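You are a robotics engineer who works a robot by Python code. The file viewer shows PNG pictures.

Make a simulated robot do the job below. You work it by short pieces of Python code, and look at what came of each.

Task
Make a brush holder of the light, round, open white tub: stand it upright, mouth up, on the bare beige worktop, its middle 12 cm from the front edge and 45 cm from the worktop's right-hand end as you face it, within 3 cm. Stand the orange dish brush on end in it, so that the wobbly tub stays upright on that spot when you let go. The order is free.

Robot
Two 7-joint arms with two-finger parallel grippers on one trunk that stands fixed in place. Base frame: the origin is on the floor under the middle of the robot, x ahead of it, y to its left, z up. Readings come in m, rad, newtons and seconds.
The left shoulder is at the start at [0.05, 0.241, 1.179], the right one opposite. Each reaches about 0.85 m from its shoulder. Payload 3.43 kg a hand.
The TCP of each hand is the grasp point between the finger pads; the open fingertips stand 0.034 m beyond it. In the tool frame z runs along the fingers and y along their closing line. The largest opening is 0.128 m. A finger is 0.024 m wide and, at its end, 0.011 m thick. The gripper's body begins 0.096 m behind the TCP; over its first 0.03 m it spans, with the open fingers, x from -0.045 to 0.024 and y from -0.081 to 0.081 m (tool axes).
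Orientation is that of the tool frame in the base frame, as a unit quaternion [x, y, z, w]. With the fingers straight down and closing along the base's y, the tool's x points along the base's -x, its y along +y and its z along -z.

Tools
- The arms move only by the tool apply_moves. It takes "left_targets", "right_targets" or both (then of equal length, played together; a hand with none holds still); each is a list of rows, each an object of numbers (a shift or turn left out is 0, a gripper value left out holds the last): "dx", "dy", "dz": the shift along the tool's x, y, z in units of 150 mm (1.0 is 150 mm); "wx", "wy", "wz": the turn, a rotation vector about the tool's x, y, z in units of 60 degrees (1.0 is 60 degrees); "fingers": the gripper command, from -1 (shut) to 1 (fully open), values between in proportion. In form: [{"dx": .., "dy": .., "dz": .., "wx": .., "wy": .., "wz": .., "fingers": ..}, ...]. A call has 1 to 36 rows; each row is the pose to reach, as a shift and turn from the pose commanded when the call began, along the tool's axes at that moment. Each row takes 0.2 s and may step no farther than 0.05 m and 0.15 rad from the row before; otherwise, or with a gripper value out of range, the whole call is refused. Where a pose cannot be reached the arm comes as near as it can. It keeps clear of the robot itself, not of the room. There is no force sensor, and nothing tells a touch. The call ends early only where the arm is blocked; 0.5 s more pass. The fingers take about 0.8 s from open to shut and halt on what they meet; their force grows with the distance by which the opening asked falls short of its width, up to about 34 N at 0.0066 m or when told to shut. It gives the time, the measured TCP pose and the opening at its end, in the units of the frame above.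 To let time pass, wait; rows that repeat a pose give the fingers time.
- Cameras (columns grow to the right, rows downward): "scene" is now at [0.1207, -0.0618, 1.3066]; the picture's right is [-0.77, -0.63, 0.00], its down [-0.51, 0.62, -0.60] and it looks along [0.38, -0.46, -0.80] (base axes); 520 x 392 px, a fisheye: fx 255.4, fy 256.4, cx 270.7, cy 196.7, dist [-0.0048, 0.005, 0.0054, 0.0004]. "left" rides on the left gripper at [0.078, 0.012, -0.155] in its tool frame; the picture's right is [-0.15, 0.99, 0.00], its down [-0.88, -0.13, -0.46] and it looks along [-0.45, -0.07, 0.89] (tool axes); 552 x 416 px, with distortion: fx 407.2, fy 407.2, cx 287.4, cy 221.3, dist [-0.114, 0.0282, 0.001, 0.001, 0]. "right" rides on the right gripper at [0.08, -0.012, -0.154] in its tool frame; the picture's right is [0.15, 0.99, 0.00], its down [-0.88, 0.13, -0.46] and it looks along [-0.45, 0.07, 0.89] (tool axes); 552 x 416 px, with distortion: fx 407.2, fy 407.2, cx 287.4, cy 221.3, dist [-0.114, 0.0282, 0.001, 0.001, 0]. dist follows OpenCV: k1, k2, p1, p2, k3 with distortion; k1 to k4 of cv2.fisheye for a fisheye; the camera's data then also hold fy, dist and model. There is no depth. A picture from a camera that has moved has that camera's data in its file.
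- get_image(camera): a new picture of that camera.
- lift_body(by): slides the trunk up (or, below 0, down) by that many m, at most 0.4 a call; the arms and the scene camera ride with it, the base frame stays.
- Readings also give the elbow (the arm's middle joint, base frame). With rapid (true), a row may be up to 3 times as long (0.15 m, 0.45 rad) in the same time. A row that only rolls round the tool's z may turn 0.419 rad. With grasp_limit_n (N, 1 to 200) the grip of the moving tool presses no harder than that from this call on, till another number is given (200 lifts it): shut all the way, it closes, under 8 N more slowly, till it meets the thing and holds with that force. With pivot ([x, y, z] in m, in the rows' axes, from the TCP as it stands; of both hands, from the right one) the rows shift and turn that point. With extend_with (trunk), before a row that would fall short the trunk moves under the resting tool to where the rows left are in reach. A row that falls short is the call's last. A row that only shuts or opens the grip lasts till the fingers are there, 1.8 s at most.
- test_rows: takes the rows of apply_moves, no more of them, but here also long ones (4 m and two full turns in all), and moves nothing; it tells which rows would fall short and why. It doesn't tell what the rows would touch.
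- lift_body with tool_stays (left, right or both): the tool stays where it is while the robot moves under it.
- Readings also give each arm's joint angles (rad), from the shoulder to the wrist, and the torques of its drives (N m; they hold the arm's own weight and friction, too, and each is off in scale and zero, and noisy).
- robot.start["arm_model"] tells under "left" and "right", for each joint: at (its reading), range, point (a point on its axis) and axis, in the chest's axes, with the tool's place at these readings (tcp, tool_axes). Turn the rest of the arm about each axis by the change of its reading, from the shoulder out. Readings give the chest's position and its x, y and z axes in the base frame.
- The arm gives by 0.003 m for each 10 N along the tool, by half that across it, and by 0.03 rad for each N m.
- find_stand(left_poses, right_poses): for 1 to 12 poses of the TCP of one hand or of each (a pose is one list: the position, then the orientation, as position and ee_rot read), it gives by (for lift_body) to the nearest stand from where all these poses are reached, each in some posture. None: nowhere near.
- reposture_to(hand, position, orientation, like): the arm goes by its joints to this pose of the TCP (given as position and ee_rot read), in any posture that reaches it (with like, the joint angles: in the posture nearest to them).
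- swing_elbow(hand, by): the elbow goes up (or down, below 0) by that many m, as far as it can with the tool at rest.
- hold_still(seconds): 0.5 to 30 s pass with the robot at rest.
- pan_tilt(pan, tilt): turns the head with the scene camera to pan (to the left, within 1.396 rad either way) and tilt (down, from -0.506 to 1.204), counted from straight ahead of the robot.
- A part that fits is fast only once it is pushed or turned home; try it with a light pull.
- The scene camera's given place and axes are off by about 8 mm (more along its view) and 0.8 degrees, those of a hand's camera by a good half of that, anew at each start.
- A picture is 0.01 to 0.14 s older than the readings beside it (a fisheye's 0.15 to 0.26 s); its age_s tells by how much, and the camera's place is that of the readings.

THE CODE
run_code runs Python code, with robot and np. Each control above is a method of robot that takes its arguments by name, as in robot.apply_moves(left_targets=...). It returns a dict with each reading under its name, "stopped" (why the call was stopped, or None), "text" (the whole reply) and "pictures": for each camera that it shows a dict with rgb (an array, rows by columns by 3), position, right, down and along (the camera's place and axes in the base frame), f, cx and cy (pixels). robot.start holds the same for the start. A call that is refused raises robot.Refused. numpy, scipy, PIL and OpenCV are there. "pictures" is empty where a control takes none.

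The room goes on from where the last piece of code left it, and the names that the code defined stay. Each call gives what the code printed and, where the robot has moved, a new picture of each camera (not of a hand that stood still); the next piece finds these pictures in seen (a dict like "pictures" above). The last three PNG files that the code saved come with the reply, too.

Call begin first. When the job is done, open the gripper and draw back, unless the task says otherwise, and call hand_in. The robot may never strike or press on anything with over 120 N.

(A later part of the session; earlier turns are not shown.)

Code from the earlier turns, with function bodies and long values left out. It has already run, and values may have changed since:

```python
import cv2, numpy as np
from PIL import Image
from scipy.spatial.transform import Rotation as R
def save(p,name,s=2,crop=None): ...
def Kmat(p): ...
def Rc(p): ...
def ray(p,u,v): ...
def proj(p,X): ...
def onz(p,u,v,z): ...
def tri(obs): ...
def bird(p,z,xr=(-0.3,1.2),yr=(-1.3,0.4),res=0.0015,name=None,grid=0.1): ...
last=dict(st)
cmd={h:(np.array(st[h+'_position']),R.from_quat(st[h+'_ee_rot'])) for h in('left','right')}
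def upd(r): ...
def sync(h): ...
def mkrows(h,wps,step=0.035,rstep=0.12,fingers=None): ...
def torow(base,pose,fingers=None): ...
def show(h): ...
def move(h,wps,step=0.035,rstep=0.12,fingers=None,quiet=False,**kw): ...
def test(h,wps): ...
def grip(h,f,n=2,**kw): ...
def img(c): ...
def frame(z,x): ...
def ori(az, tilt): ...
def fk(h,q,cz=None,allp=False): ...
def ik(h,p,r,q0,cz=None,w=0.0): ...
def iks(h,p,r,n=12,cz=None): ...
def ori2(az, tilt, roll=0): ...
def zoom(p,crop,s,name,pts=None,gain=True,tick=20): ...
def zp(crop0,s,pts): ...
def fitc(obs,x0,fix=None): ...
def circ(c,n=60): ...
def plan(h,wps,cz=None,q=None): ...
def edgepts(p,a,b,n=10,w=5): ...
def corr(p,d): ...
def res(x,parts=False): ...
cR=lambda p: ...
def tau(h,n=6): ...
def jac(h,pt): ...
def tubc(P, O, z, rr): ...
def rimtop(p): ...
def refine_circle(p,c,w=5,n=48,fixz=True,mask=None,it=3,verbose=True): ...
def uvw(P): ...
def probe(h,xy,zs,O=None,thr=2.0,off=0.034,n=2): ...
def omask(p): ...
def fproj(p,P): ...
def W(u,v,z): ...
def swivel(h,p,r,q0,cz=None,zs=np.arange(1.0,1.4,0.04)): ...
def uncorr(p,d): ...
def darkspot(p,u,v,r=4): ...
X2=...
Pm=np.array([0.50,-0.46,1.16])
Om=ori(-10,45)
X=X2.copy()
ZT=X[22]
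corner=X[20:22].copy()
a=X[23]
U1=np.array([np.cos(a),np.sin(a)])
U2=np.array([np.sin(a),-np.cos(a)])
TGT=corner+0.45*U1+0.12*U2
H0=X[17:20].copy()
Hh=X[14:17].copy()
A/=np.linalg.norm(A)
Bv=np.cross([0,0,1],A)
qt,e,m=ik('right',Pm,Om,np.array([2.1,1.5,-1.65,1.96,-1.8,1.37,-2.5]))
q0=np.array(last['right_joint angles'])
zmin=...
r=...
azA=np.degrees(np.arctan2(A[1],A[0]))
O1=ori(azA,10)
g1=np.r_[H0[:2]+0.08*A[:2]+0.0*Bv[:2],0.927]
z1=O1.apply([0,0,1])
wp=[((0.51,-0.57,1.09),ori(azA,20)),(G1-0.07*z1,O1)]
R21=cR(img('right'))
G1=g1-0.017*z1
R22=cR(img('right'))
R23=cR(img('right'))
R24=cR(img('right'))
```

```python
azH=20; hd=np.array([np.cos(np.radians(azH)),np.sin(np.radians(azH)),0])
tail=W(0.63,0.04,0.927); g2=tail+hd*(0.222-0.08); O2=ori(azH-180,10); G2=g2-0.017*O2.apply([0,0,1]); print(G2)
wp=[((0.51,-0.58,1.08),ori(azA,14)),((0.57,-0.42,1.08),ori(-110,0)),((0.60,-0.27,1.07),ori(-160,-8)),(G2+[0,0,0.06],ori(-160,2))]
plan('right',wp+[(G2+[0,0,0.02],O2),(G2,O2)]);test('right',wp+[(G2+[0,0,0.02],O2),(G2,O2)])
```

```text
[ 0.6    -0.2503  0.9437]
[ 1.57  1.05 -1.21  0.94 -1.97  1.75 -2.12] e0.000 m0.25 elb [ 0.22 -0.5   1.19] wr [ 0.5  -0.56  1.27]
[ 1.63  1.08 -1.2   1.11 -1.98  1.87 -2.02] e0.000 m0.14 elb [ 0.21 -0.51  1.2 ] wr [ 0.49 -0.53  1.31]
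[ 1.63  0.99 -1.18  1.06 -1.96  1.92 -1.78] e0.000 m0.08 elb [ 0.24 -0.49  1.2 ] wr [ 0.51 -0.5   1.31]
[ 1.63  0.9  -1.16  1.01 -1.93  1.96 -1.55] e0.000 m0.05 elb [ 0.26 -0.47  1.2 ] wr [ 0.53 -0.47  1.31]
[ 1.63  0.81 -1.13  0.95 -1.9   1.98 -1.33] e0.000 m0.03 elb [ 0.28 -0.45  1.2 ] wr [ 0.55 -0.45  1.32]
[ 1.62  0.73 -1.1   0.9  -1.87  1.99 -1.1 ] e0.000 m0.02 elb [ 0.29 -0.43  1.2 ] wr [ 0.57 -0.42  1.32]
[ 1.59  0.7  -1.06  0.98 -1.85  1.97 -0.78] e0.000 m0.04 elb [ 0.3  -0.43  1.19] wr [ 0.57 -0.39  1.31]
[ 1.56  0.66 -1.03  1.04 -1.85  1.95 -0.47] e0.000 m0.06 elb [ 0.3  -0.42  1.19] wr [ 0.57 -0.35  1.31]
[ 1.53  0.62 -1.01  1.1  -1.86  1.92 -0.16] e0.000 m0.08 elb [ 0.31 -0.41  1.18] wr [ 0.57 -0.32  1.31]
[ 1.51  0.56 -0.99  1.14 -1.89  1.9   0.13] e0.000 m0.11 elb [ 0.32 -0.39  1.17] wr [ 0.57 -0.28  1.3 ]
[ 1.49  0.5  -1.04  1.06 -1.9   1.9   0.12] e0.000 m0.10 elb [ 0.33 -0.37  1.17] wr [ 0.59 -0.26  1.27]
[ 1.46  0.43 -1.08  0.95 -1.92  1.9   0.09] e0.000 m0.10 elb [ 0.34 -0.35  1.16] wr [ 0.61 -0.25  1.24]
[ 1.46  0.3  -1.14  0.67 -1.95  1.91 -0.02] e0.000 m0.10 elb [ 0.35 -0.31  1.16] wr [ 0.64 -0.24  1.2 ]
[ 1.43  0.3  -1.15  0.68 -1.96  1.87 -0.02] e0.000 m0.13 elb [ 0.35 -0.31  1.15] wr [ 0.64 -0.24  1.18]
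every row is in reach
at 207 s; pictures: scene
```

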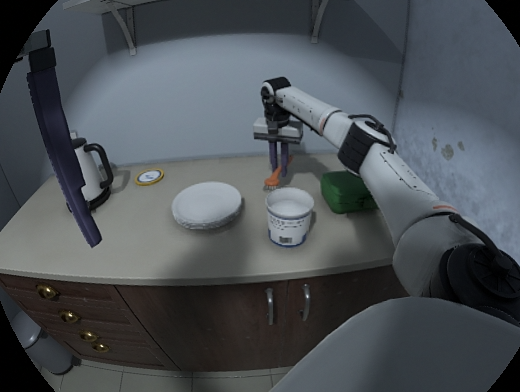

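```python
def brushpts():
    pts=[]
    for a,zl in [(-0.025,0.901),(0,0.900),(0.025,0.900),(0.06,0.924),(0.12,0.912),(0.18,0.904),(0.225,0.900)]:
        pts.append(np.r_[H0[:2]+a*A[:2],zl])
    return O1.inv().apply(np.array(pts)-G1)
BP=brushpts()
def clear(wp):
    m=[9,9,9]
    for p,r in mkrows('right',wp,0.01,0.05):
        Q=p+r.apply(BP)
        dt=np.hypot(np.maximum(np.hypot(Q[:,0]-TGT[0],Q[:,1]-TGT[1])-0.055,0),np.maximum(Q[:,2]-1.01,0)).min()
        dp=np.hypot(np.maximum(np.hypot(Q[:,0]-X[10],Q[:,1]-X[11])-0.1,0),np.maximum(Q[:,2]-0.945,0)).min()
        m=np.minimum(m,[dt,dp,Q[:,2].min()-ZT])
    return m
wp=[((0.515,-0.59,1.085),ori(azA,14)),((0.585,-0.42,1.095),ori(-110,0)),((0.61,-0.27,1.08),ori(-160,-6)),(G2+[0,0,0.07],ori(-160,4))]
print(clear(wp))
r=upd(robot.swing_elbow(hand='right',by=0.03)); show('right')
test('right',wp)
if clear(wp).min()>0.035:
    move('right',wp,step=0.025,rstep=0.1)
    upd(robot.pan_tilt(pan=-0.5,tilt=0.6))
    S8=img('scene'); u,v=proj(S8,last['right_position'])[0].astype(int); zoom(S8,(u-80,v-50,u+80,v+70),7,'s.png')
```

```text
[0.039  0.0694 0.0552]
right pos [ 0.5326 -0.6309  0.9933] rot [ 0.565  0.82  -0.05   0.072] gap 0.0167 
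  q [1.735, 0.976, -1.724, 0.691, -1.637, 1.524, -2.225] elbow [0.2372, -0.4881, 1.205] chest 1.1797 
  tau [12.67, -1.29, 4.89, -0.28, -0.3, -0.15, 0.05]
every row is in reach
right pos [ 0.5987 -0.2507  1.014 ] rot [ 0.984  0.173 -0.032  0.007] gap 0.0167 
  q [1.724, 0.442, -1.642, 0.887, -1.457, 1.721, 0.098] elbow [0.3376, -0.3561, 1.2239] chest 1.1796 
  tau [16.94, -0.67, 5.4, -0.68, 0.06, 0.19, -0.01]
at 215 s; pictures: scene, right, s.png
```

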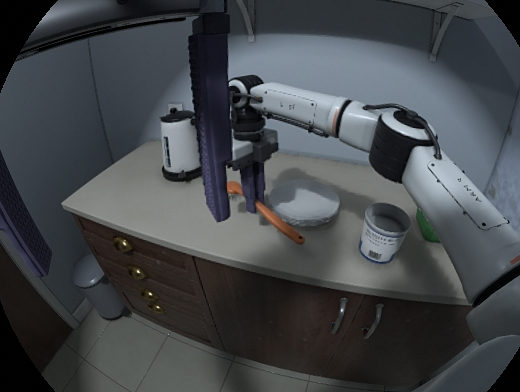

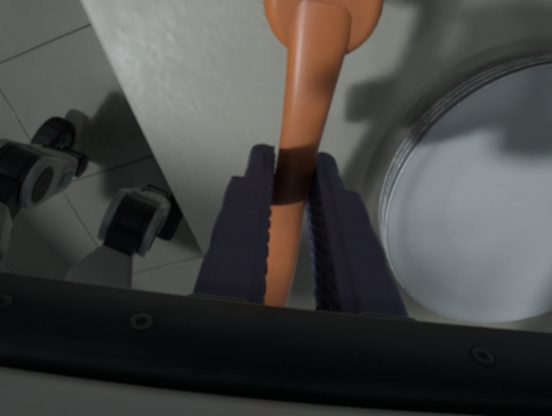

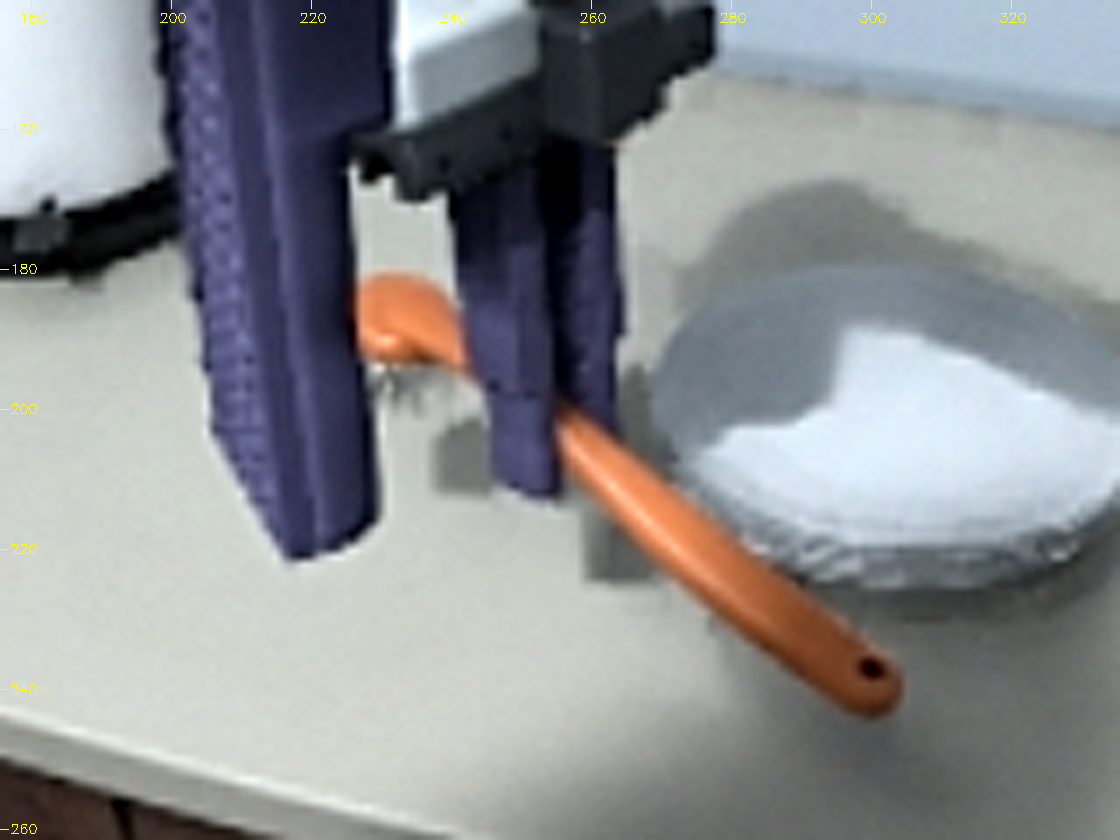

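```python
move('right',[(G2+[0,0,0.03],O2)],step=0.015,quiet=True)
move('right',[(G2+[0,0,0.006],O2)],step=0.008,quiet=True)
hit=probe('right',G2,[G2[2]+0.003,G2[2]+0.0005,G2[2]-0.002],thr=1.0,off=0)
grip('right',-0.22,n=4)
assert last['right_finger_gap']>0.045
z2=O2.apply([0,0,1])
move('right',[(G2+[-0.01,0,0.07],ori(-160,4))],step=0.015)
R25=cR(img('right'))
pts=[g2+hd*0.08+[0,0,0.0038],g2-hd*0.136+[0,0,-0.017]]
zoom(R25,(150,0,430,320),3,'r.png',pts=proj(R25,pts))
```

```text
cmd tip 0.9467 [ 0.5997 -0.2507  0.9464] F 0.3
cmd tip 0.9442 [ 0.5996 -0.2496  0.9437] F 0.7
cmd tip 0.9417 [ 0.5997 -0.2495  0.9435] F 4.0
gap 0.0499 None
right pos [ 0.5911 -0.2504  1.0144] rot [ 0.984  0.174 -0.033  0.008] gap 0.0499 
  q [1.723, 0.473, -1.63, 0.953, -1.457, 1.726, 0.133] elbow [0.331, -0.3645, 1.2209] chest 1.1796 
  tau [16.49, -0.37, 5.48, -1.12, -0.07, 0.1, 0.0]
at 226 s; pictures: scene, right, r.png
```

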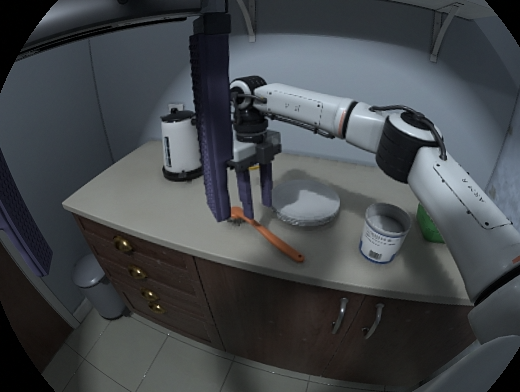

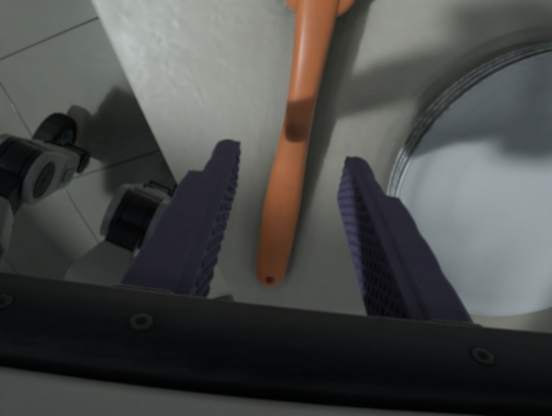

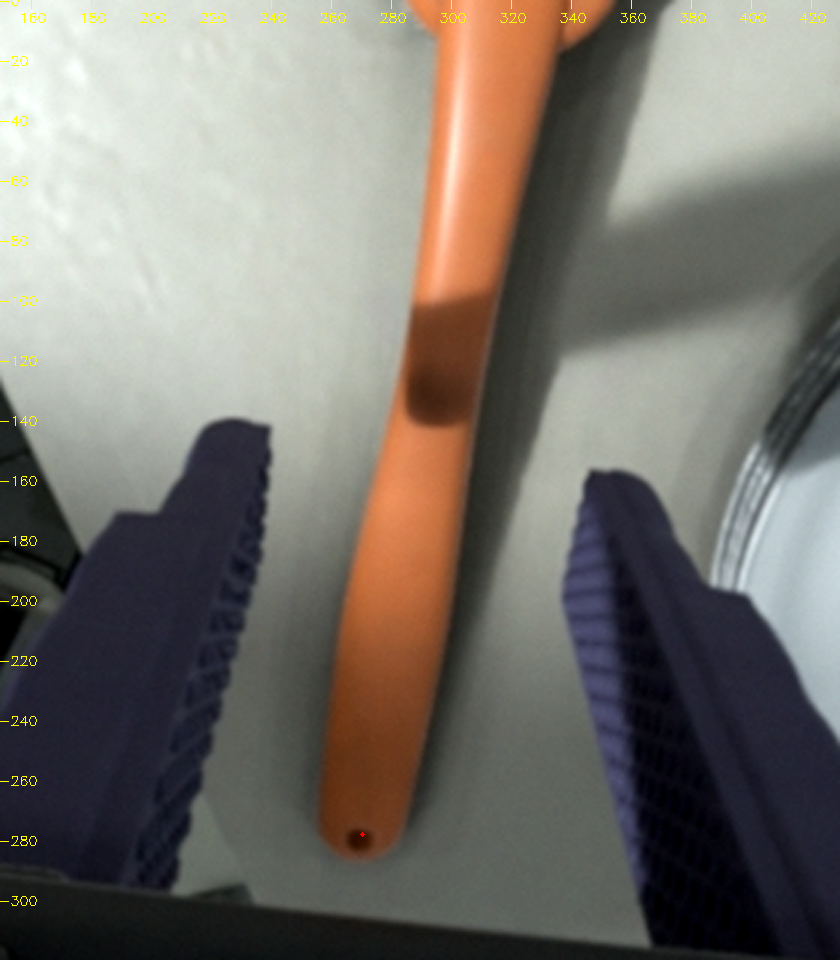

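```python
hole2=onz(R25,269.3,279.3,0.910); 
# handle direction from the orange mask
m=omask(R25)>0.17; cs=[]
for v,z in((20,0.934),(60,0.931),(100,0.928),(160,0.922),(200,0.917),(240,0.911)):
    us=np.nonzero(m[v,230:360])[0]+230; cs.append(onz(R25,us.mean(),v,z))
cs=np.array(cs+[hole2]); pf=np.polyfit(cs[:,0],cs[:,1],1); azH=np.degrees(np.arctan(pf[0])); print(azH,hole2,cs[:,1]-np.polyval(pf,cs[:,0]))
hd=np.array([np.cos(np.radians(azH)),np.sin(np.radians(azH)),0]); hl=np.array([hole2[0],np.polyval(pf,hole2[0]),0]); Hd2=hl+hd*0.2158  # head centre (a=0)
TP=45; O3=ori(azH,TP); z3=O3.apply([0,0,1]); x3=O3.apply([1,0,0])
low=Hd2-hd*0.163+[0,0,0.9035]; G3=low-0.012*x3-0.034*z3; print(G3,uvw(G3),x3)
Pu=G3+[0.02,0,0.17]
wp1=[((0.56,-0.27,1.08),ori2(azH,20)),(Pu,ori2(azH,TP)),(Pu,ori2(azH,TP,-90)),(Pu,O3),(G3+[0,0,0.06],O3)]
q=plan('right',wp1+[(G3,O3)]);test('right',wp1+[(G3,O3)])
```

```text
19.36046286648605 [ 0.4677 -0.2977  0.91  ] [ 0.0001 -0.0008  0.0002  0.0004  0.0005  0.0002 -0.0006]
[ 0.5028 -0.2848  0.936 ] [0.6683 0.0568] [-0.6671 -0.2344 -0.7071]
[ 1.77  0.71 -1.57  1.33 -1.49  1.6   0.28] e0.000 m0.41 elb [ 0.29 -0.43  1.23] wr [ 0.54 -0.27  1.28]
[ 1.8   0.9  -1.51  1.6  -1.54  1.48  0.37] e0.000 m0.52 elb [ 0.25 -0.47  1.23] wr [ 0.48 -0.3   1.3 ]
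[ 1.78  1.11 -1.47  1.86 -1.63  1.3   0.45] e0.000 m0.65 elb [ 0.2  -0.51  1.21] wr [ 0.42 -0.32  1.29]
[ 1.75  1.31 -1.45  2.08 -1.74  1.1   0.51] e0.000 m0.43 elb [ 0.15 -0.54  1.2 ] wr [ 0.37 -0.34  1.27]
[ 1.76  1.31 -1.46  2.08 -1.74  1.1   0.28] e0.000 m0.43 elb [ 0.15 -0.54  1.2 ] wr [ 0.37 -0.34  1.27]
[ 1.76  1.31 -1.47  2.08 -1.74  1.1   0.06] e0.000 m0.43 elb [ 0.15 -0.54  1.2 ] wr [ 0.37 -0.34  1.27]
[ 1.77  1.31 -1.47  2.08 -1.74  1.1  -0.16] e0.000 m0.43 elb [ 0.15 -0.54  1.2 ] wr [ 0.37 -0.34  1.27]
[ 1.77  1.31 -1.48  2.08 -1.74  1.09 -0.39] e0.000 m0.43 elb [ 0.15 -0.54  1.2 ] wr [ 0.37 -0.34  1.27]
[ 1.78  1.31 -1.48  2.08 -1.74  1.09 -0.61] e0.000 m0.43 elb [ 0.15 -0.54  1.2 ] wr [ 0.37 -0.34  1.27]
[ 1.78  1.31 -1.49  2.08 -1.74  1.09 -0.84] e0.000 m0.43 elb [ 0.15 -0.54  1.2 ] wr [ 0.37 -0.34  1.27]
[ 1.79  1.31 -1.49  2.08 -1.74  1.09 -1.06] e0.000 m0.43 elb [ 0.15 -0.54  1.2 ] wr [ 0.37 -0.34  1.27]
[ 1.79  1.31 -1.5   2.08 -1.74  1.09 -1.29] e0.000 m0.43 elb [ 0.15 -0.54  1.2 ] wr [ 0.37 -0.34  1.27]
[ 1.8   1.31 -1.5   2.08 -1.74  1.09 -1.51] e0.000 m0.43 elb [ 0.15 -0.54  1.2 ] wr [ 0.37 -0.34  1.27]
[ 1.8   1.31 -1.51  2.08 -1.74  1.09 -1.73] e0.000 m0.43 elb [ 0.15 -0.54  1.2 ] wr [ 0.37 -0.34  1.27]
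[ 1.81  1.31 -1.51  2.08 -1.74  1.09 -1.96] e0.000 m0.43 elb [ 0.15 -0.54  1.2 ] wr [ 0.37 -0.34  1.27]
[ 1.81  1.31 -1.52  2.08 -1.74  1.08 -2.18] e0.000 m0.43 elb [ 0.15 -0.54  1.2 ] wr [ 0.37 -0.34  1.27]
[ 1.82  1.31 -1.52  2.08 -1.73  1.08 -2.41] e0.000 m0.43 elb [ 0.15 -0.54  1.21] wr [ 0.37 -0.34  1.27]
[ 1.82  1.31 -1.53  2.08 -1.73  1.08 -2.63] e0.000 m0.37 elb [ 0.15 -0.54  1.21] wr [ 0.37 -0.34  1.27]
[ 1.72  1.36 -1.6   2.16 -1.87  0.96 -2.57] e0.000 m0.35 elb [ 0.13 -0.54  1.19] wr [ 0.36 -0.34  1.22]
[ 1.61  1.39 -1.68  2.2  -2.05  0.84 -2.49] e0.000 m0.31 elb [ 0.12 -0.54  1.18] wr [ 0.35 -0.34  1.16]
[ 1.48  1.37 -1.75  2.17 -2.27  0.71 -2.37] e0.000 m0.35 elb [ 0.13 -0.54  1.17] wr [ 0.35 -0.34  1.1 ]
every row is in reach
at 226 s; pictures: scene
```

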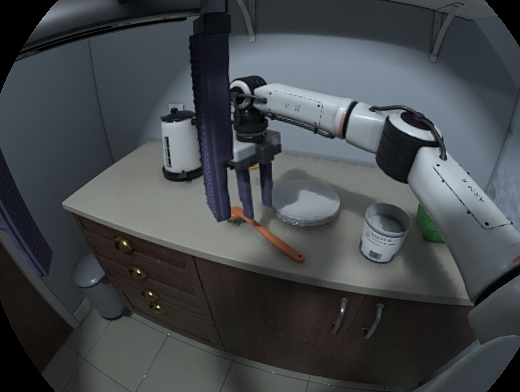

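```python
move('right',wp1[:2]); R26=cR(img('right'))
move('right',wp1[2:4],rstep=0.14,quiet=True)
move('right',[(G3+[0,0,0.05],O3)],step=0.02)
R27=cR(img('right'))
pts=[Hd2+[0,0,0.9308],hole2,low]
Image.fromarray(np.hstack([zoom(p,(170,0,410,320),3,None,pts=proj(p,pts)) for p in (R26,R27)])).save('r.png')
S9=img('scene'); u,v=proj(S9,last['right_position'])[0].astype(int); zoom(S9,(u-70,v-70,u+130,v+70),6,'s.png')
```

```text
right pos [ 0.5232 -0.2845  1.1058] rot [ 0.91   0.154  0.379 -0.064] gap 0.0499 
  q [1.806, 1.306, -1.499, 2.08, -1.733, 1.094, 0.513] elbow [0.1457, -0.536, 1.2017] chest 1.1755 
  tau [8.38, -2.2, 6.99, -1.49, -0.32, -0.61, -0.04]
right pos [ 0.5018 -0.2845  0.9867] rot [-0.154  0.91   0.065  0.379] gap 0.0499 
  q [1.564, 1.395, -1.663, 2.203, -2.089, 0.815, -2.466] elbow [0.1258, -0.5411, 1.1755] chest 1.1787 
  tau [7.6, 0.85, 6.8, 0.18, -0.42, -0.42, 0.06]
at 235 s; pictures: scene, right, r.png, s.png
```

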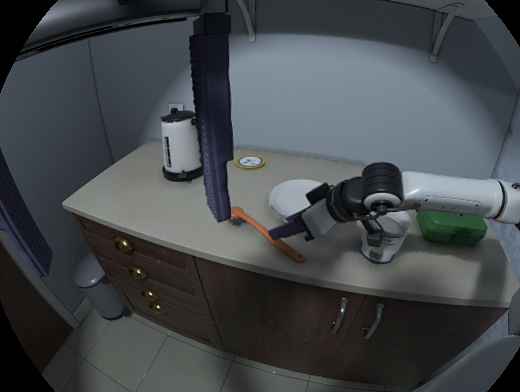

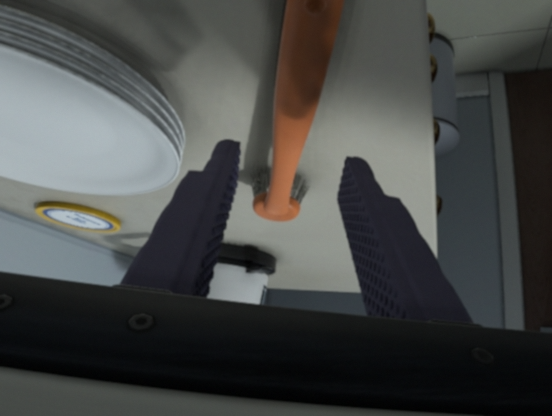

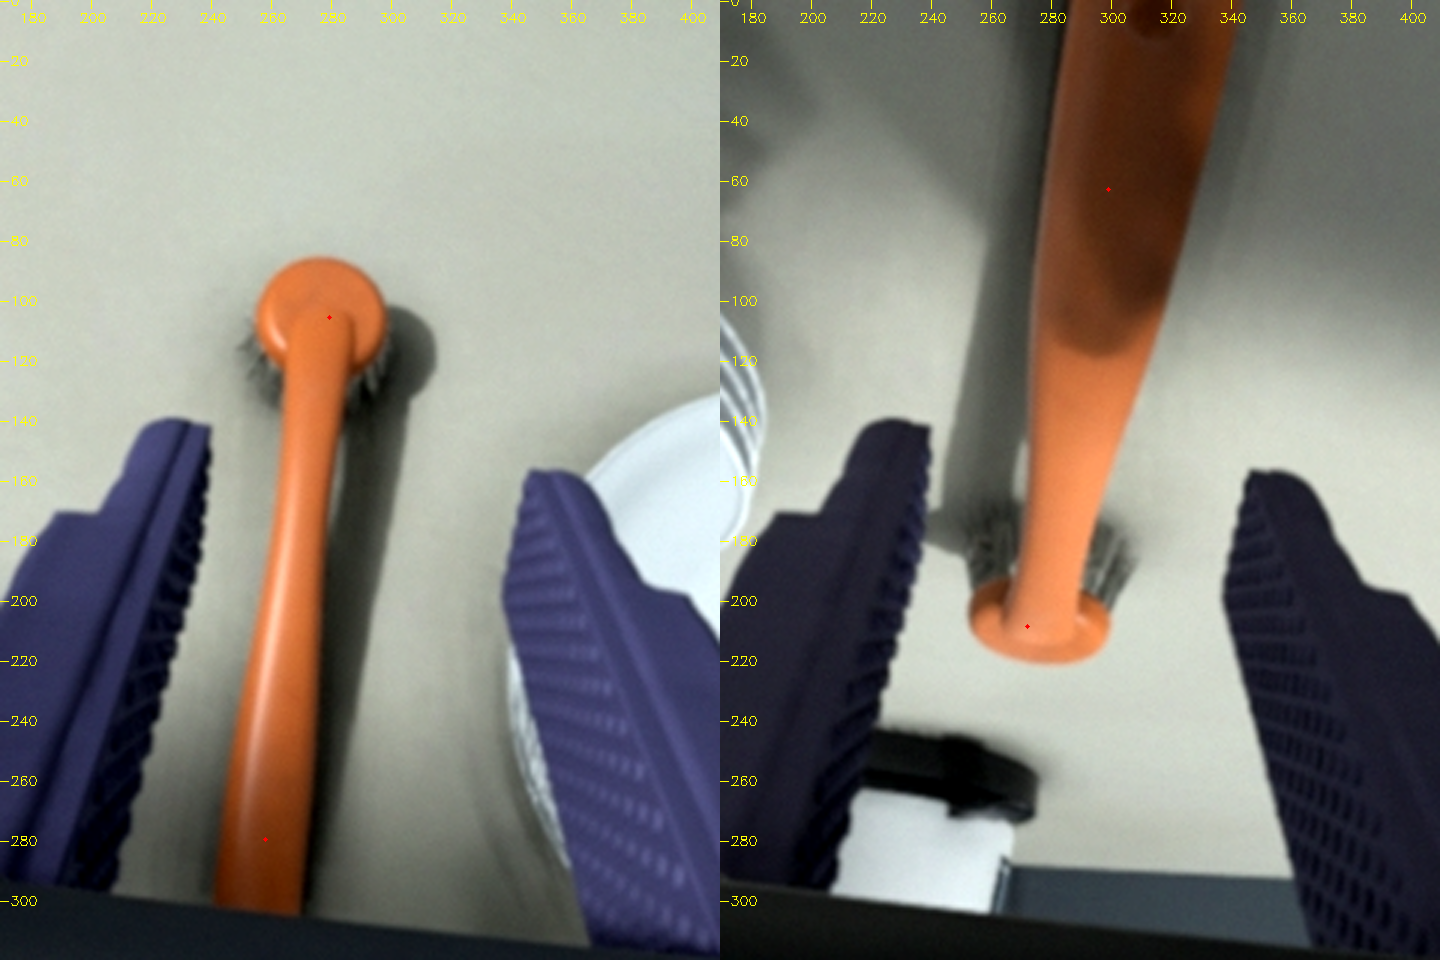

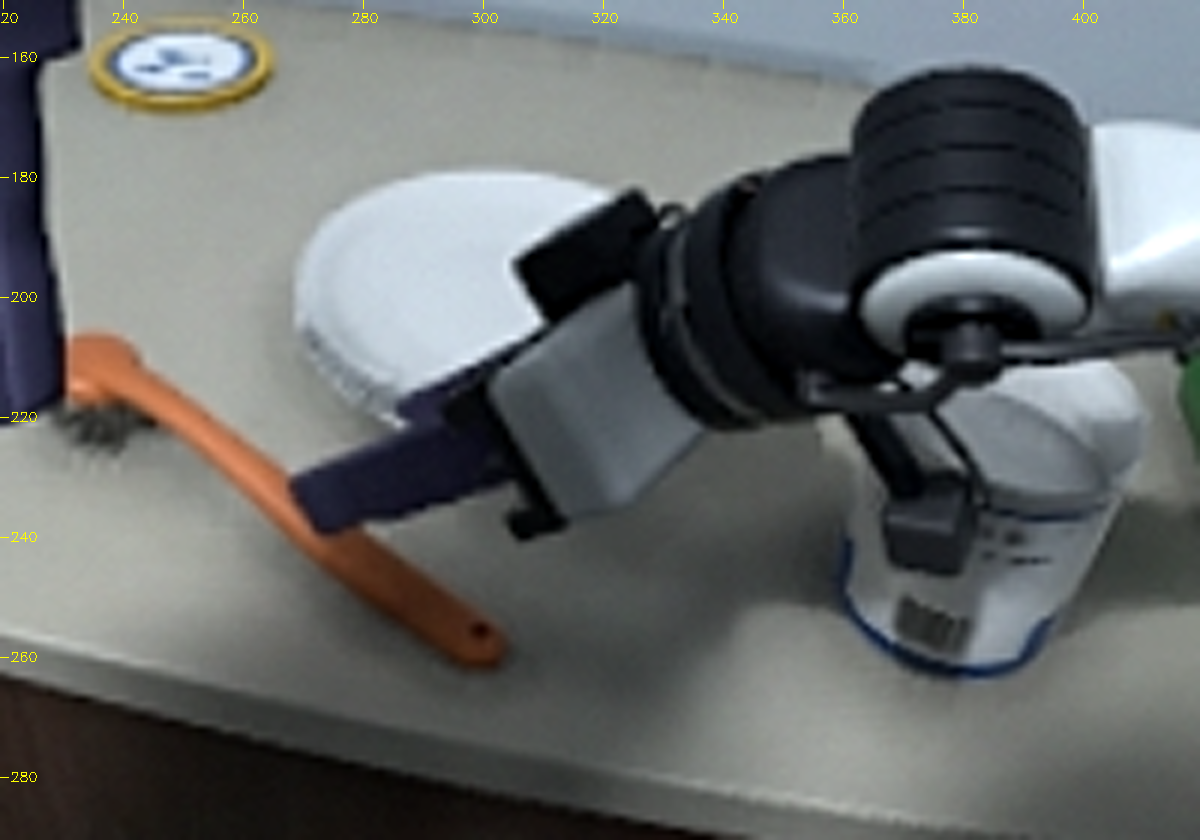

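```python
azH=20.0; hd=np.array([np.cos(np.radians(azH)),np.sin(np.radians(azH)),0]); Hd2=hl+hd*0.2158+np.array([-0.34,0.94,0])*0.0005
O3=ori(azH,TP); z3=O3.apply([0,0,1]); x3=O3.apply([1,0,0]); low=Hd2-hd*0.163+[0,0,0.9040]; G3=low-0.012*x3-0.034*z3
move('right',[(G3+[0,0,0.009],O3)],step=0.01,quiet=True)
hit=probe('right',G3,[G3[2]+0.005,G3[2]+0.002,G3[2]],thr=1.5,off=0.0325)
R28=cR(img('right')); PG=np.array(last['right_position']);OG=R.from_quat(last['right_ee_rot'])
zoom(R28,(170,0,410,320),3,'r.png',pts=proj(R28,[Hd2+[0,0,0.9308],low]))
S9=img('scene'); u,v=proj(S9,last['right_position'])[0].astype(int); zoom(S9,(u-70,v-70,u+130,v+70),6,'s.png')
```

```text
cmd tip 0.9090 [ 0.5025 -0.2845  0.9087] F -0.1
cmd tip 0.9060 [ 0.5015 -0.2836  0.9068] F 0.3
cmd tip 0.9040 [ 0.5016 -0.2833  0.9039] F 0.0
at 242 s; pictures: scene, right, r.png, s.png
```

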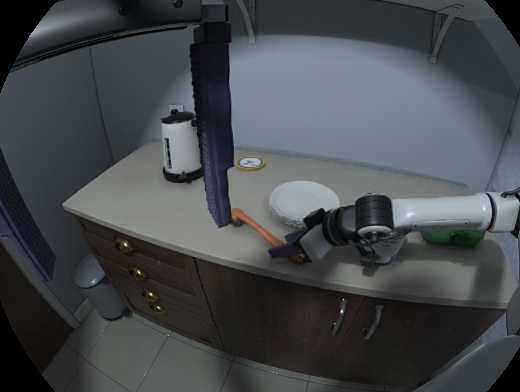

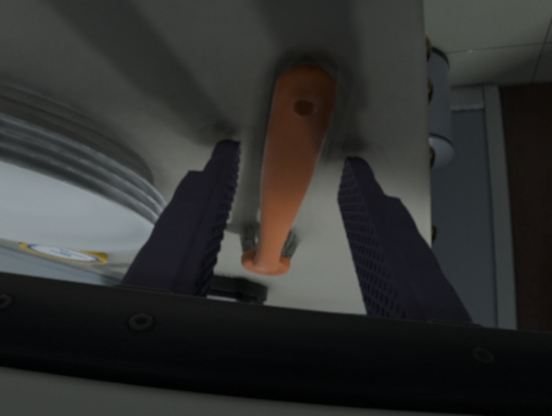

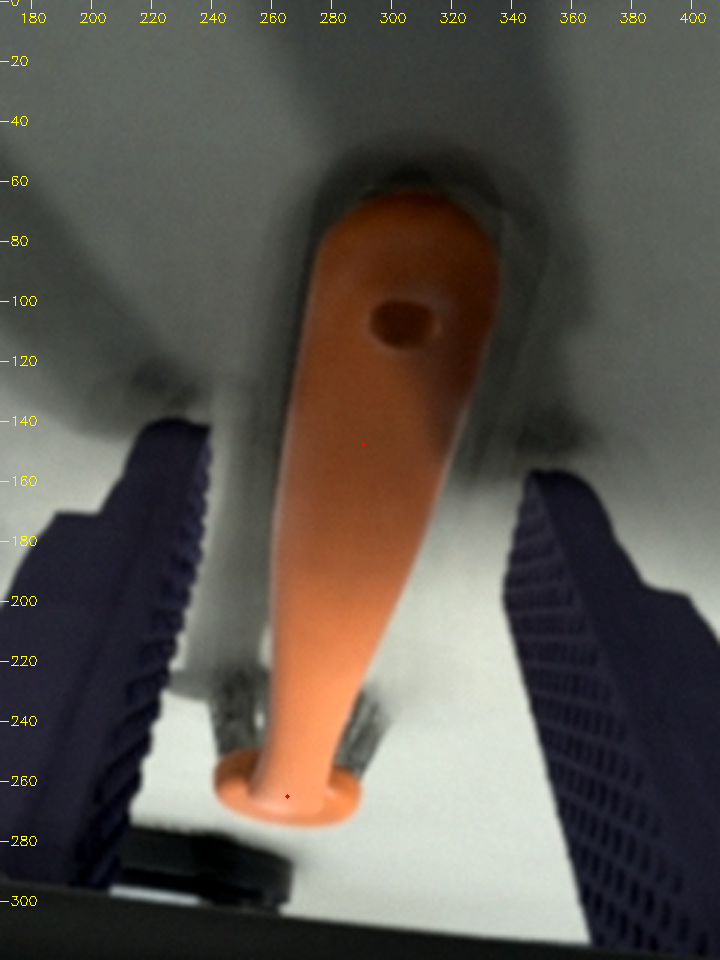

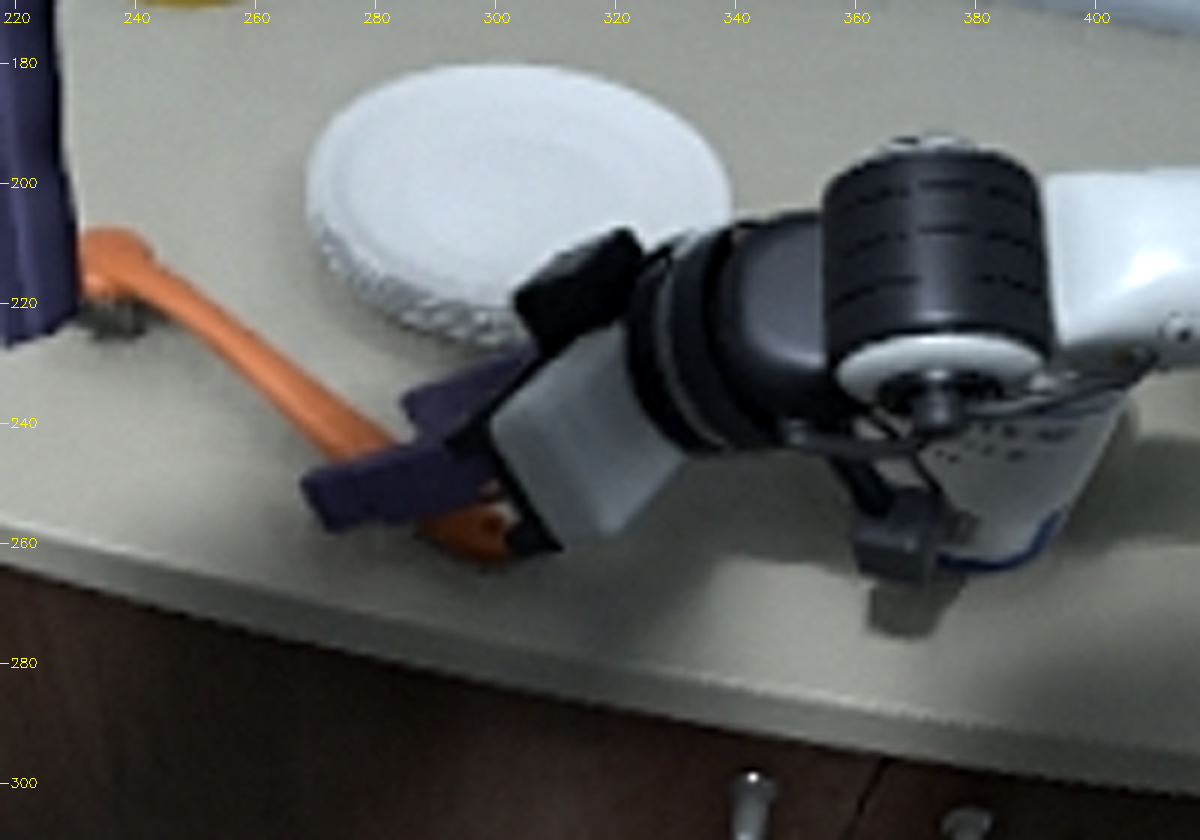

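```python
G3=G3-[0,0,0.0015]
hit=probe('right',G3,[G3[2]],thr=1.5,off=0.0325)
for i in range(5):
    g=last['right_finger_gap']; grip('right',-1,n=3,grasp_limit_n=30)
    if abs(g-last['right_finger_gap'])<0.0005: break
R29=cR(img('right')); PG=np.array(last['right_position']);OG=R.from_quat(last['right_ee_rot'])
assert 0.012<last['right_finger_gap']<0.028
move('right',[(G3+[0,0,0.035],O3)],step=0.008)
upd(robot.hold_still(seconds=1.0))
R30=cR(img('right'))
Image.fromarray(np.hstack([zoom(p,(190,30,400,320),3,None) for p in (R29,R30)])).save('r.png')
S9=img('scene'); u,v=proj(S9,last['right_position'])[0].astype(int); zoom(S9,(u-70,v-70,u+130,v+70),6,'s.png')
```

```text
cmd tip 0.9025 [ 0.5022 -0.2842  0.9029] F -0.3
gap 0.0241 None
gap 0.0241 None
right pos [ 0.503  -0.2842  0.9698] rot [-0.162  0.91   0.068  0.376] gap 0.0241 
  q [1.511, 1.388, -1.679, 2.187, -2.138, 0.766, -2.464] elbow [0.1247, -0.5442, 1.1801] chest 1.1836 
  tau [8.57, 0.69, 7.49, 0.66, -0.53, -0.6, 0.09]
at 249 s; pictures: scene, right, r.png, s.png
```

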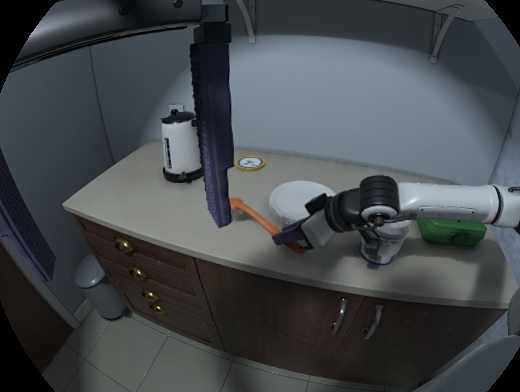

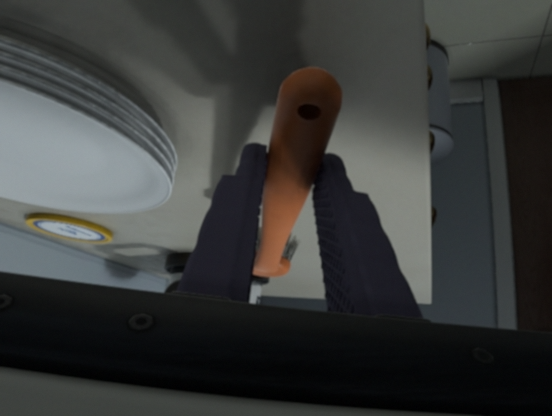

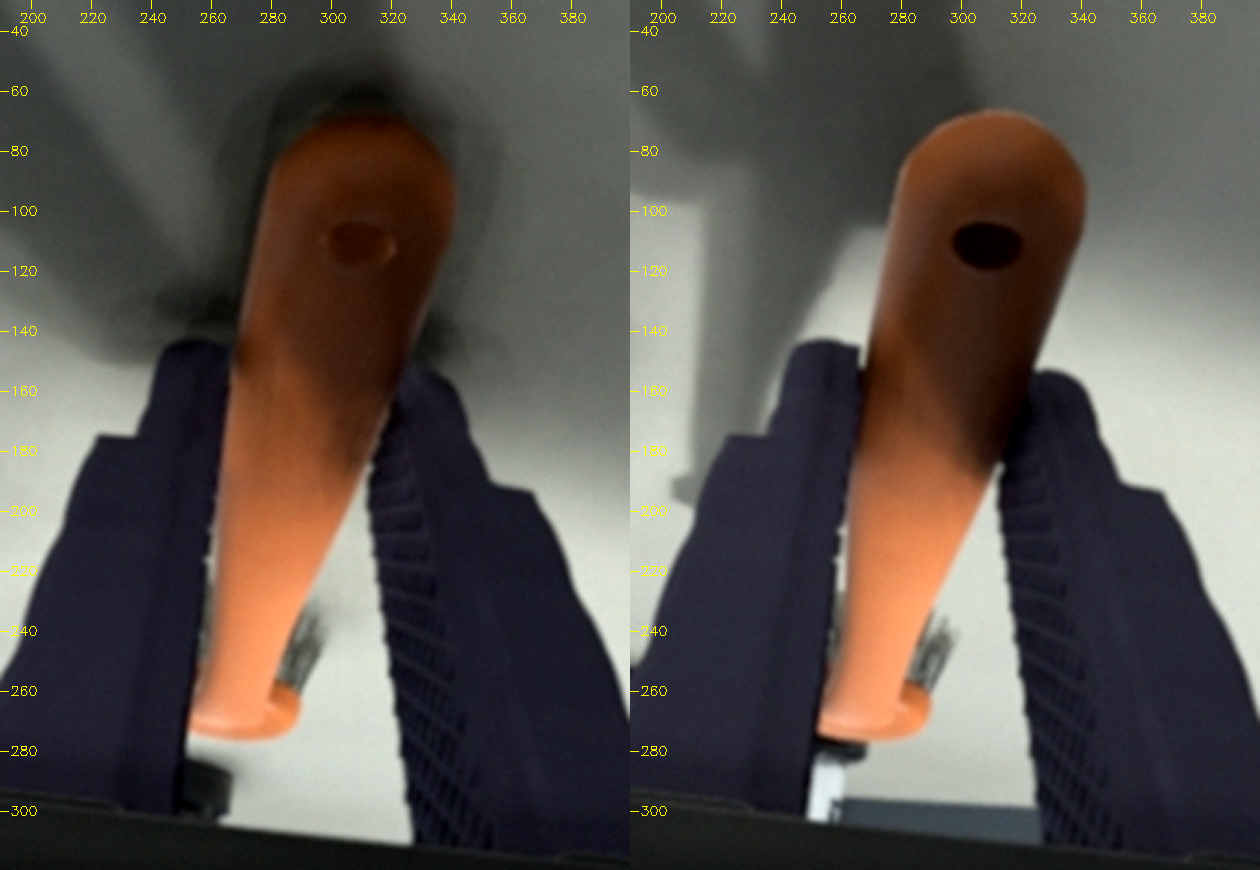

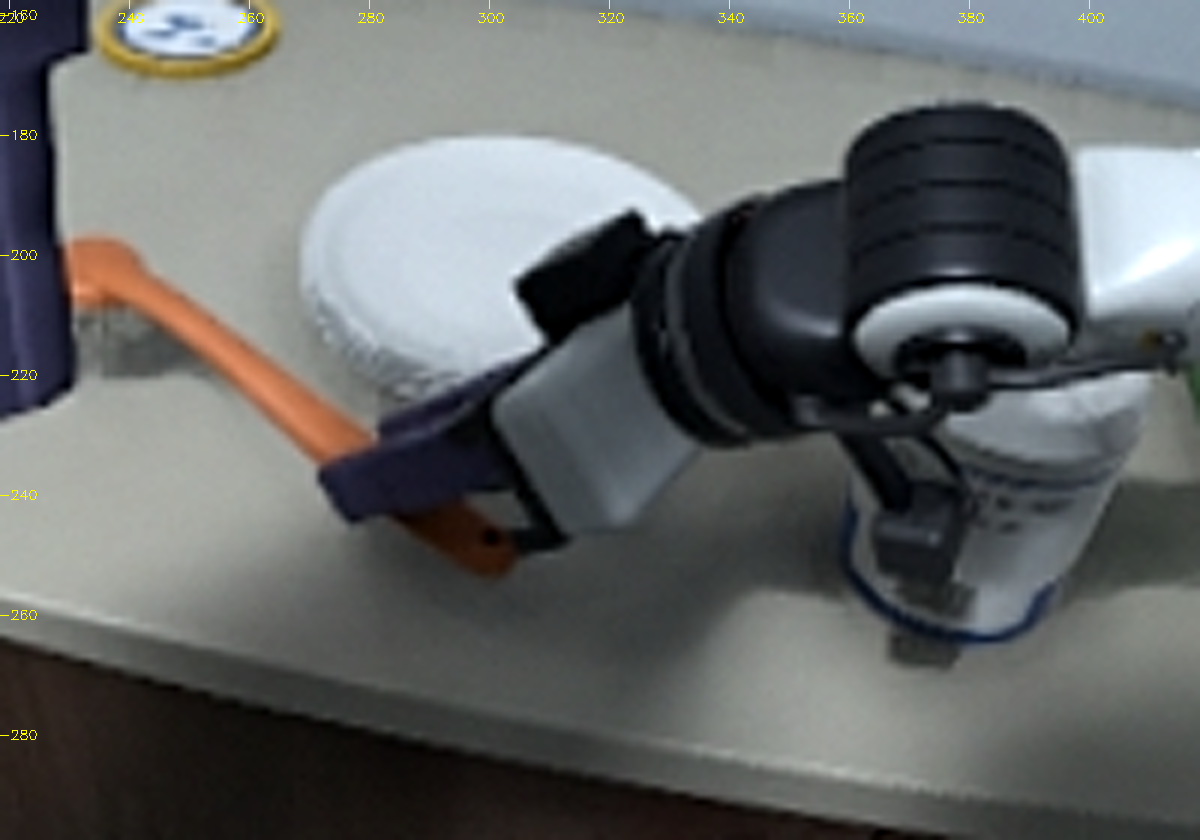

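```python
def bpt(a,z,b=0): # brush point (a from head centre toward the tail, z above the worktop as it lay) in the tool frame
    return OG.inv().apply(Hd2-hd*a+np.array([0,0,ZT+z])+np.cross([0,0,1],hd)*b-PG)
BP=np.array([bpt(a,z,b) for a,z in[(-0.026,0.0),(-0.022,0.037),(0.026,0),(0,0),(0,0.037)] for b in(-0.02,0,0.02)]+[bpt(0.1,0.02),bpt(0.225,0.005)])
print(BP[[1,4]])
Pr=np.array([0.50,-0.33,1.24])
Of=ori2(45,81)
wp2=[(G3+[0,0,0.12],O3),(Pr,ori(20,55)),(Pr,ori2(20,55,-90)),(Pr,ori2(20,55)),(W(0.50,0.08,1.25),ori2(32,70)),(W(0.40,0.08,1.25),Of)]
print(clear(wp2))
q=plan('right',wp2+[(W(0.36,0.12,1.22),Of),(W(0.36,0.12,1.06),Of)]);test('right',wp2+[(W(0.36,0.12,1.22),Of),(W(0.36,0.12,1.06),Of)])
```

```text
[[-0.1191 -0.0005  0.1705]
 [-0.1425 -0.0004  0.1415]]
[0.0775 0.0681 0.0436]
[ 1.6   1.4  -1.62  2.2  -2.    0.87 -2.53] e0.000 m0.31 elb [ 0.12 -0.54  1.18] wr [ 0.35 -0.34  1.18]
[ 1.68  1.39 -1.55  2.19 -1.87  0.97 -2.58] e0.000 m0.32 elb [ 0.12 -0.54  1.19] wr [ 0.35 -0.34  1.22]
[ 1.75  1.42 -1.49  2.17 -1.76  1.02 -2.65] e0.000 m0.34 elb [ 0.11 -0.54  1.2 ] wr [ 0.34 -0.35  1.26]
[ 1.82  1.44 -1.43  2.13 -1.66  1.08 -2.72] e0.000 m0.28 elb [ 0.11 -0.55  1.2 ] wr [ 0.33 -0.37  1.3 ]
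[ 1.89  1.43 -1.37  2.07 -1.58  1.14 -2.77] e0.000 m0.23 elb [ 0.11 -0.55  1.21] wr [ 0.32 -0.38  1.34]
[ 1.95  1.41 -1.31  2.   -1.52  1.2  -2.82] e0.000 m0.18 elb [ 0.11 -0.54  1.21] wr [ 0.32 -0.4   1.38]
[ 1.96  1.41 -1.31  2.   -1.52  1.2  -2.6 ] e0.000 m0.40 elb [ 0.11 -0.54  1.21] wr [ 0.32 -0.4   1.38]
[ 1.96  1.41 -1.31  2.   -1.52  1.2  -2.38] e0.000 m0.52 elb [ 0.11 -0.54  1.21] wr [ 0.32 -0.4   1.38]
[ 1.96  1.41 -1.32  2.   -1.52  1.2  -2.15] e0.000 m0.52 elb [ 0.11 -0.54  1.21] wr [ 0.32 -0.4   1.38]
[ 1.96  1.41 -1.32  2.   -1.52  1.2  -1.93] e0.000 m0.52 elb [ 0.11 -0.54  1.21] wr [ 0.32 -0.4   1.38]
[ 1.96  1.41 -1.32  2.   -1.52  1.2  -1.7 ] e0.000 m0.52 elb [ 0.11 -0.54  1.21] wr [ 0.32 -0.4   1.38]
[ 1.96  1.41 -1.32  2.   -1.52  1.2  -1.48] e0.000 m0.52 elb [ 0.11 -0.54  1.21] wr [ 0.32 -0.4   1.38]
[ 1.96  1.41 -1.32  2.   -1.52  1.2  -1.25] e0.000 m0.52 elb [ 0.11 -0.54  1.21] wr [ 0.32 -0.4   1.38]
[ 1.96  1.41 -1.32  2.   -1.51  1.2  -1.03] e0.000 m0.52 elb [ 0.11 -0.54  1.21] wr [ 0.32 -0.4   1.38]
[ 1.96  1.41 -1.32  2.   -1.51  1.2  -0.8 ] e0.000 m0.52 elb [ 0.11 -0.54  1.21] wr [ 0.32 -0.4   1.38]
[ 1.96  1.41 -1.32  2.   -1.51  1.2  -0.58] e0.000 m0.52 elb [ 0.11 -0.54  1.21] wr [ 0.32 -0.4   1.38]
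[ 1.97  1.41 -1.32  2.   -1.51  1.2  -0.36] e0.000 m0.52 elb [ 0.11 -0.54  1.21] wr [ 0.32 -0.4   1.38]
[ 1.97  1.41 -1.33  2.   -1.51  1.2  -0.13] e0.000 m0.52 elb [ 0.11 -0.54  1.21] wr [ 0.32 -0.4   1.38]
[ 1.97  1.41 -1.33  2.   -1.51  1.2   0.09] e0.000 m0.52 elb [ 0.11 -0.54  1.21] wr [ 0.32 -0.4   1.38]
[ 1.97  1.41 -1.33  2.   -1.51  1.2   0.32] e0.000 m0.52 elb [ 0.11 -0.54  1.21] wr [ 0.32 -0.4   1.38]
[ 1.98  1.6  -1.33  2.04 -1.35  1.11  0.1 ] e0.000 m0.48 elb [ 0.06 -0.55  1.19] wr [ 0.28 -0.44  1.36]
[ 2.02  1.77 -1.36  2.03 -1.16  1.07 -0.15] e0.000 m0.48 elb [ 0.01 -0.55  1.17] wr [ 0.24 -0.49  1.35]
[ 2.09  1.91 -1.42  1.98 -0.97  1.1  -0.4 ] e0.000 m0.53 elb [-0.02 -0.54  1.14] wr [ 0.21 -0.54  1.33]
[ 2.19  1.99 -1.49  1.84 -0.76  1.24 -0.68] e0.000 m0.57 elb [-0.04 -0.53  1.12] wr [ 0.19 -0.6   1.31]
[ 2.26  2.03 -1.55  1.66 -0.61  1.42 -0.87] e0.000 m0.54 elb [-0.04 -0.53  1.11] wr [ 0.16 -0.66  1.29]
[ 2.26  2.01 -1.58  1.54 -0.6   1.49 -0.95] e0.000 m0.52 elb [-0.04 -0.53  1.11] wr [ 0.16 -0.68  1.27]
[ 2.26  1.98 -1.62  1.41 -0.59  1.55 -1.04] e0.000 m0.46 elb [-0.03 -0.53  1.12] wr [ 0.16 -0.71  1.26]
[ 2.28  2.06 -1.76  1.44 -0.59  1.52 -1.17] e0.000 m0.49 elb [-0.05 -0.52  1.1 ] wr [ 0.16 -0.71  1.2 ]
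[ 2.3   2.12 -1.9   1.44 -0.59  1.5  -1.3 ] e0.000 m0.45 elb [-0.05 -0.52  1.08] wr [ 0.16 -0.71  1.15]
[ 2.34  2.16 -2.04  1.4  -0.6   1.49 -1.43] e0.000 m0.41 elb [-0.06 -0.51  1.07] wr [ 0.16 -0.71  1.1 ]
right hand would fall short: row 15, 16 (row 15: joint 7 at its end (1 is at the shoulder); short by 0.001 m and 2.95 rad; another posture of the arm reaches the last pose; with extend_with the robot looks for a place from which the rows are in reach)
at 249 s; pictures: scene
```

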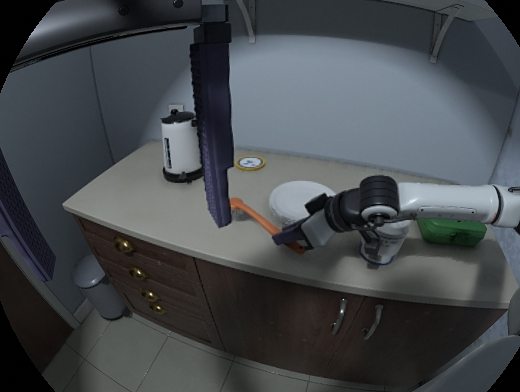

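```python
for seg in (wp2[:2],wp2[2:3],wp2[3:4],wp2[4:]):
    t=test('right',seg)
    if 'every row' not in t['text']: break
    r=move('right',seg,step=0.025,rstep=0.08,quiet=True)
    if r['stopped']: break
show('right')
upd(robot.pan_tilt(pan=-1.0,tilt=0.35))
S10=img('scene');P10,O10=np.array(last['right_position']),R.from_quat(last['right_ee_rot'])
tips=np.array([[x,y,0.034] for x in(0.012,-0.012) for y in (-0.023,0.023)])
u,v=proj(S10,P10)[0].astype(int); zoom(S10,(u-110,v-50,u+60,v+130),6,'s.png',pts=proj(S10,P10+O10.apply(np.vstack([BP[1::3],tips,BP[-2:]]))))
```

```text
every row is in reach
every row is in reach
every row is in reach
every row is in reach
right pos [ 0.3286 -0.4906  1.2485] rot [ 0.702  0.293  0.6   -0.247] gap 0.0241 
  q [2.079, 2.039, -1.473, 1.658, -0.524, 1.379, -0.953] elbow [-0.058, -0.5268, 1.13] chest 1.1874 
  tau [1.01, -5.67, 6.47, 0.73, 1.05, -0.75, -0.02]
at 265 s; pictures: scene, right, s.png
```

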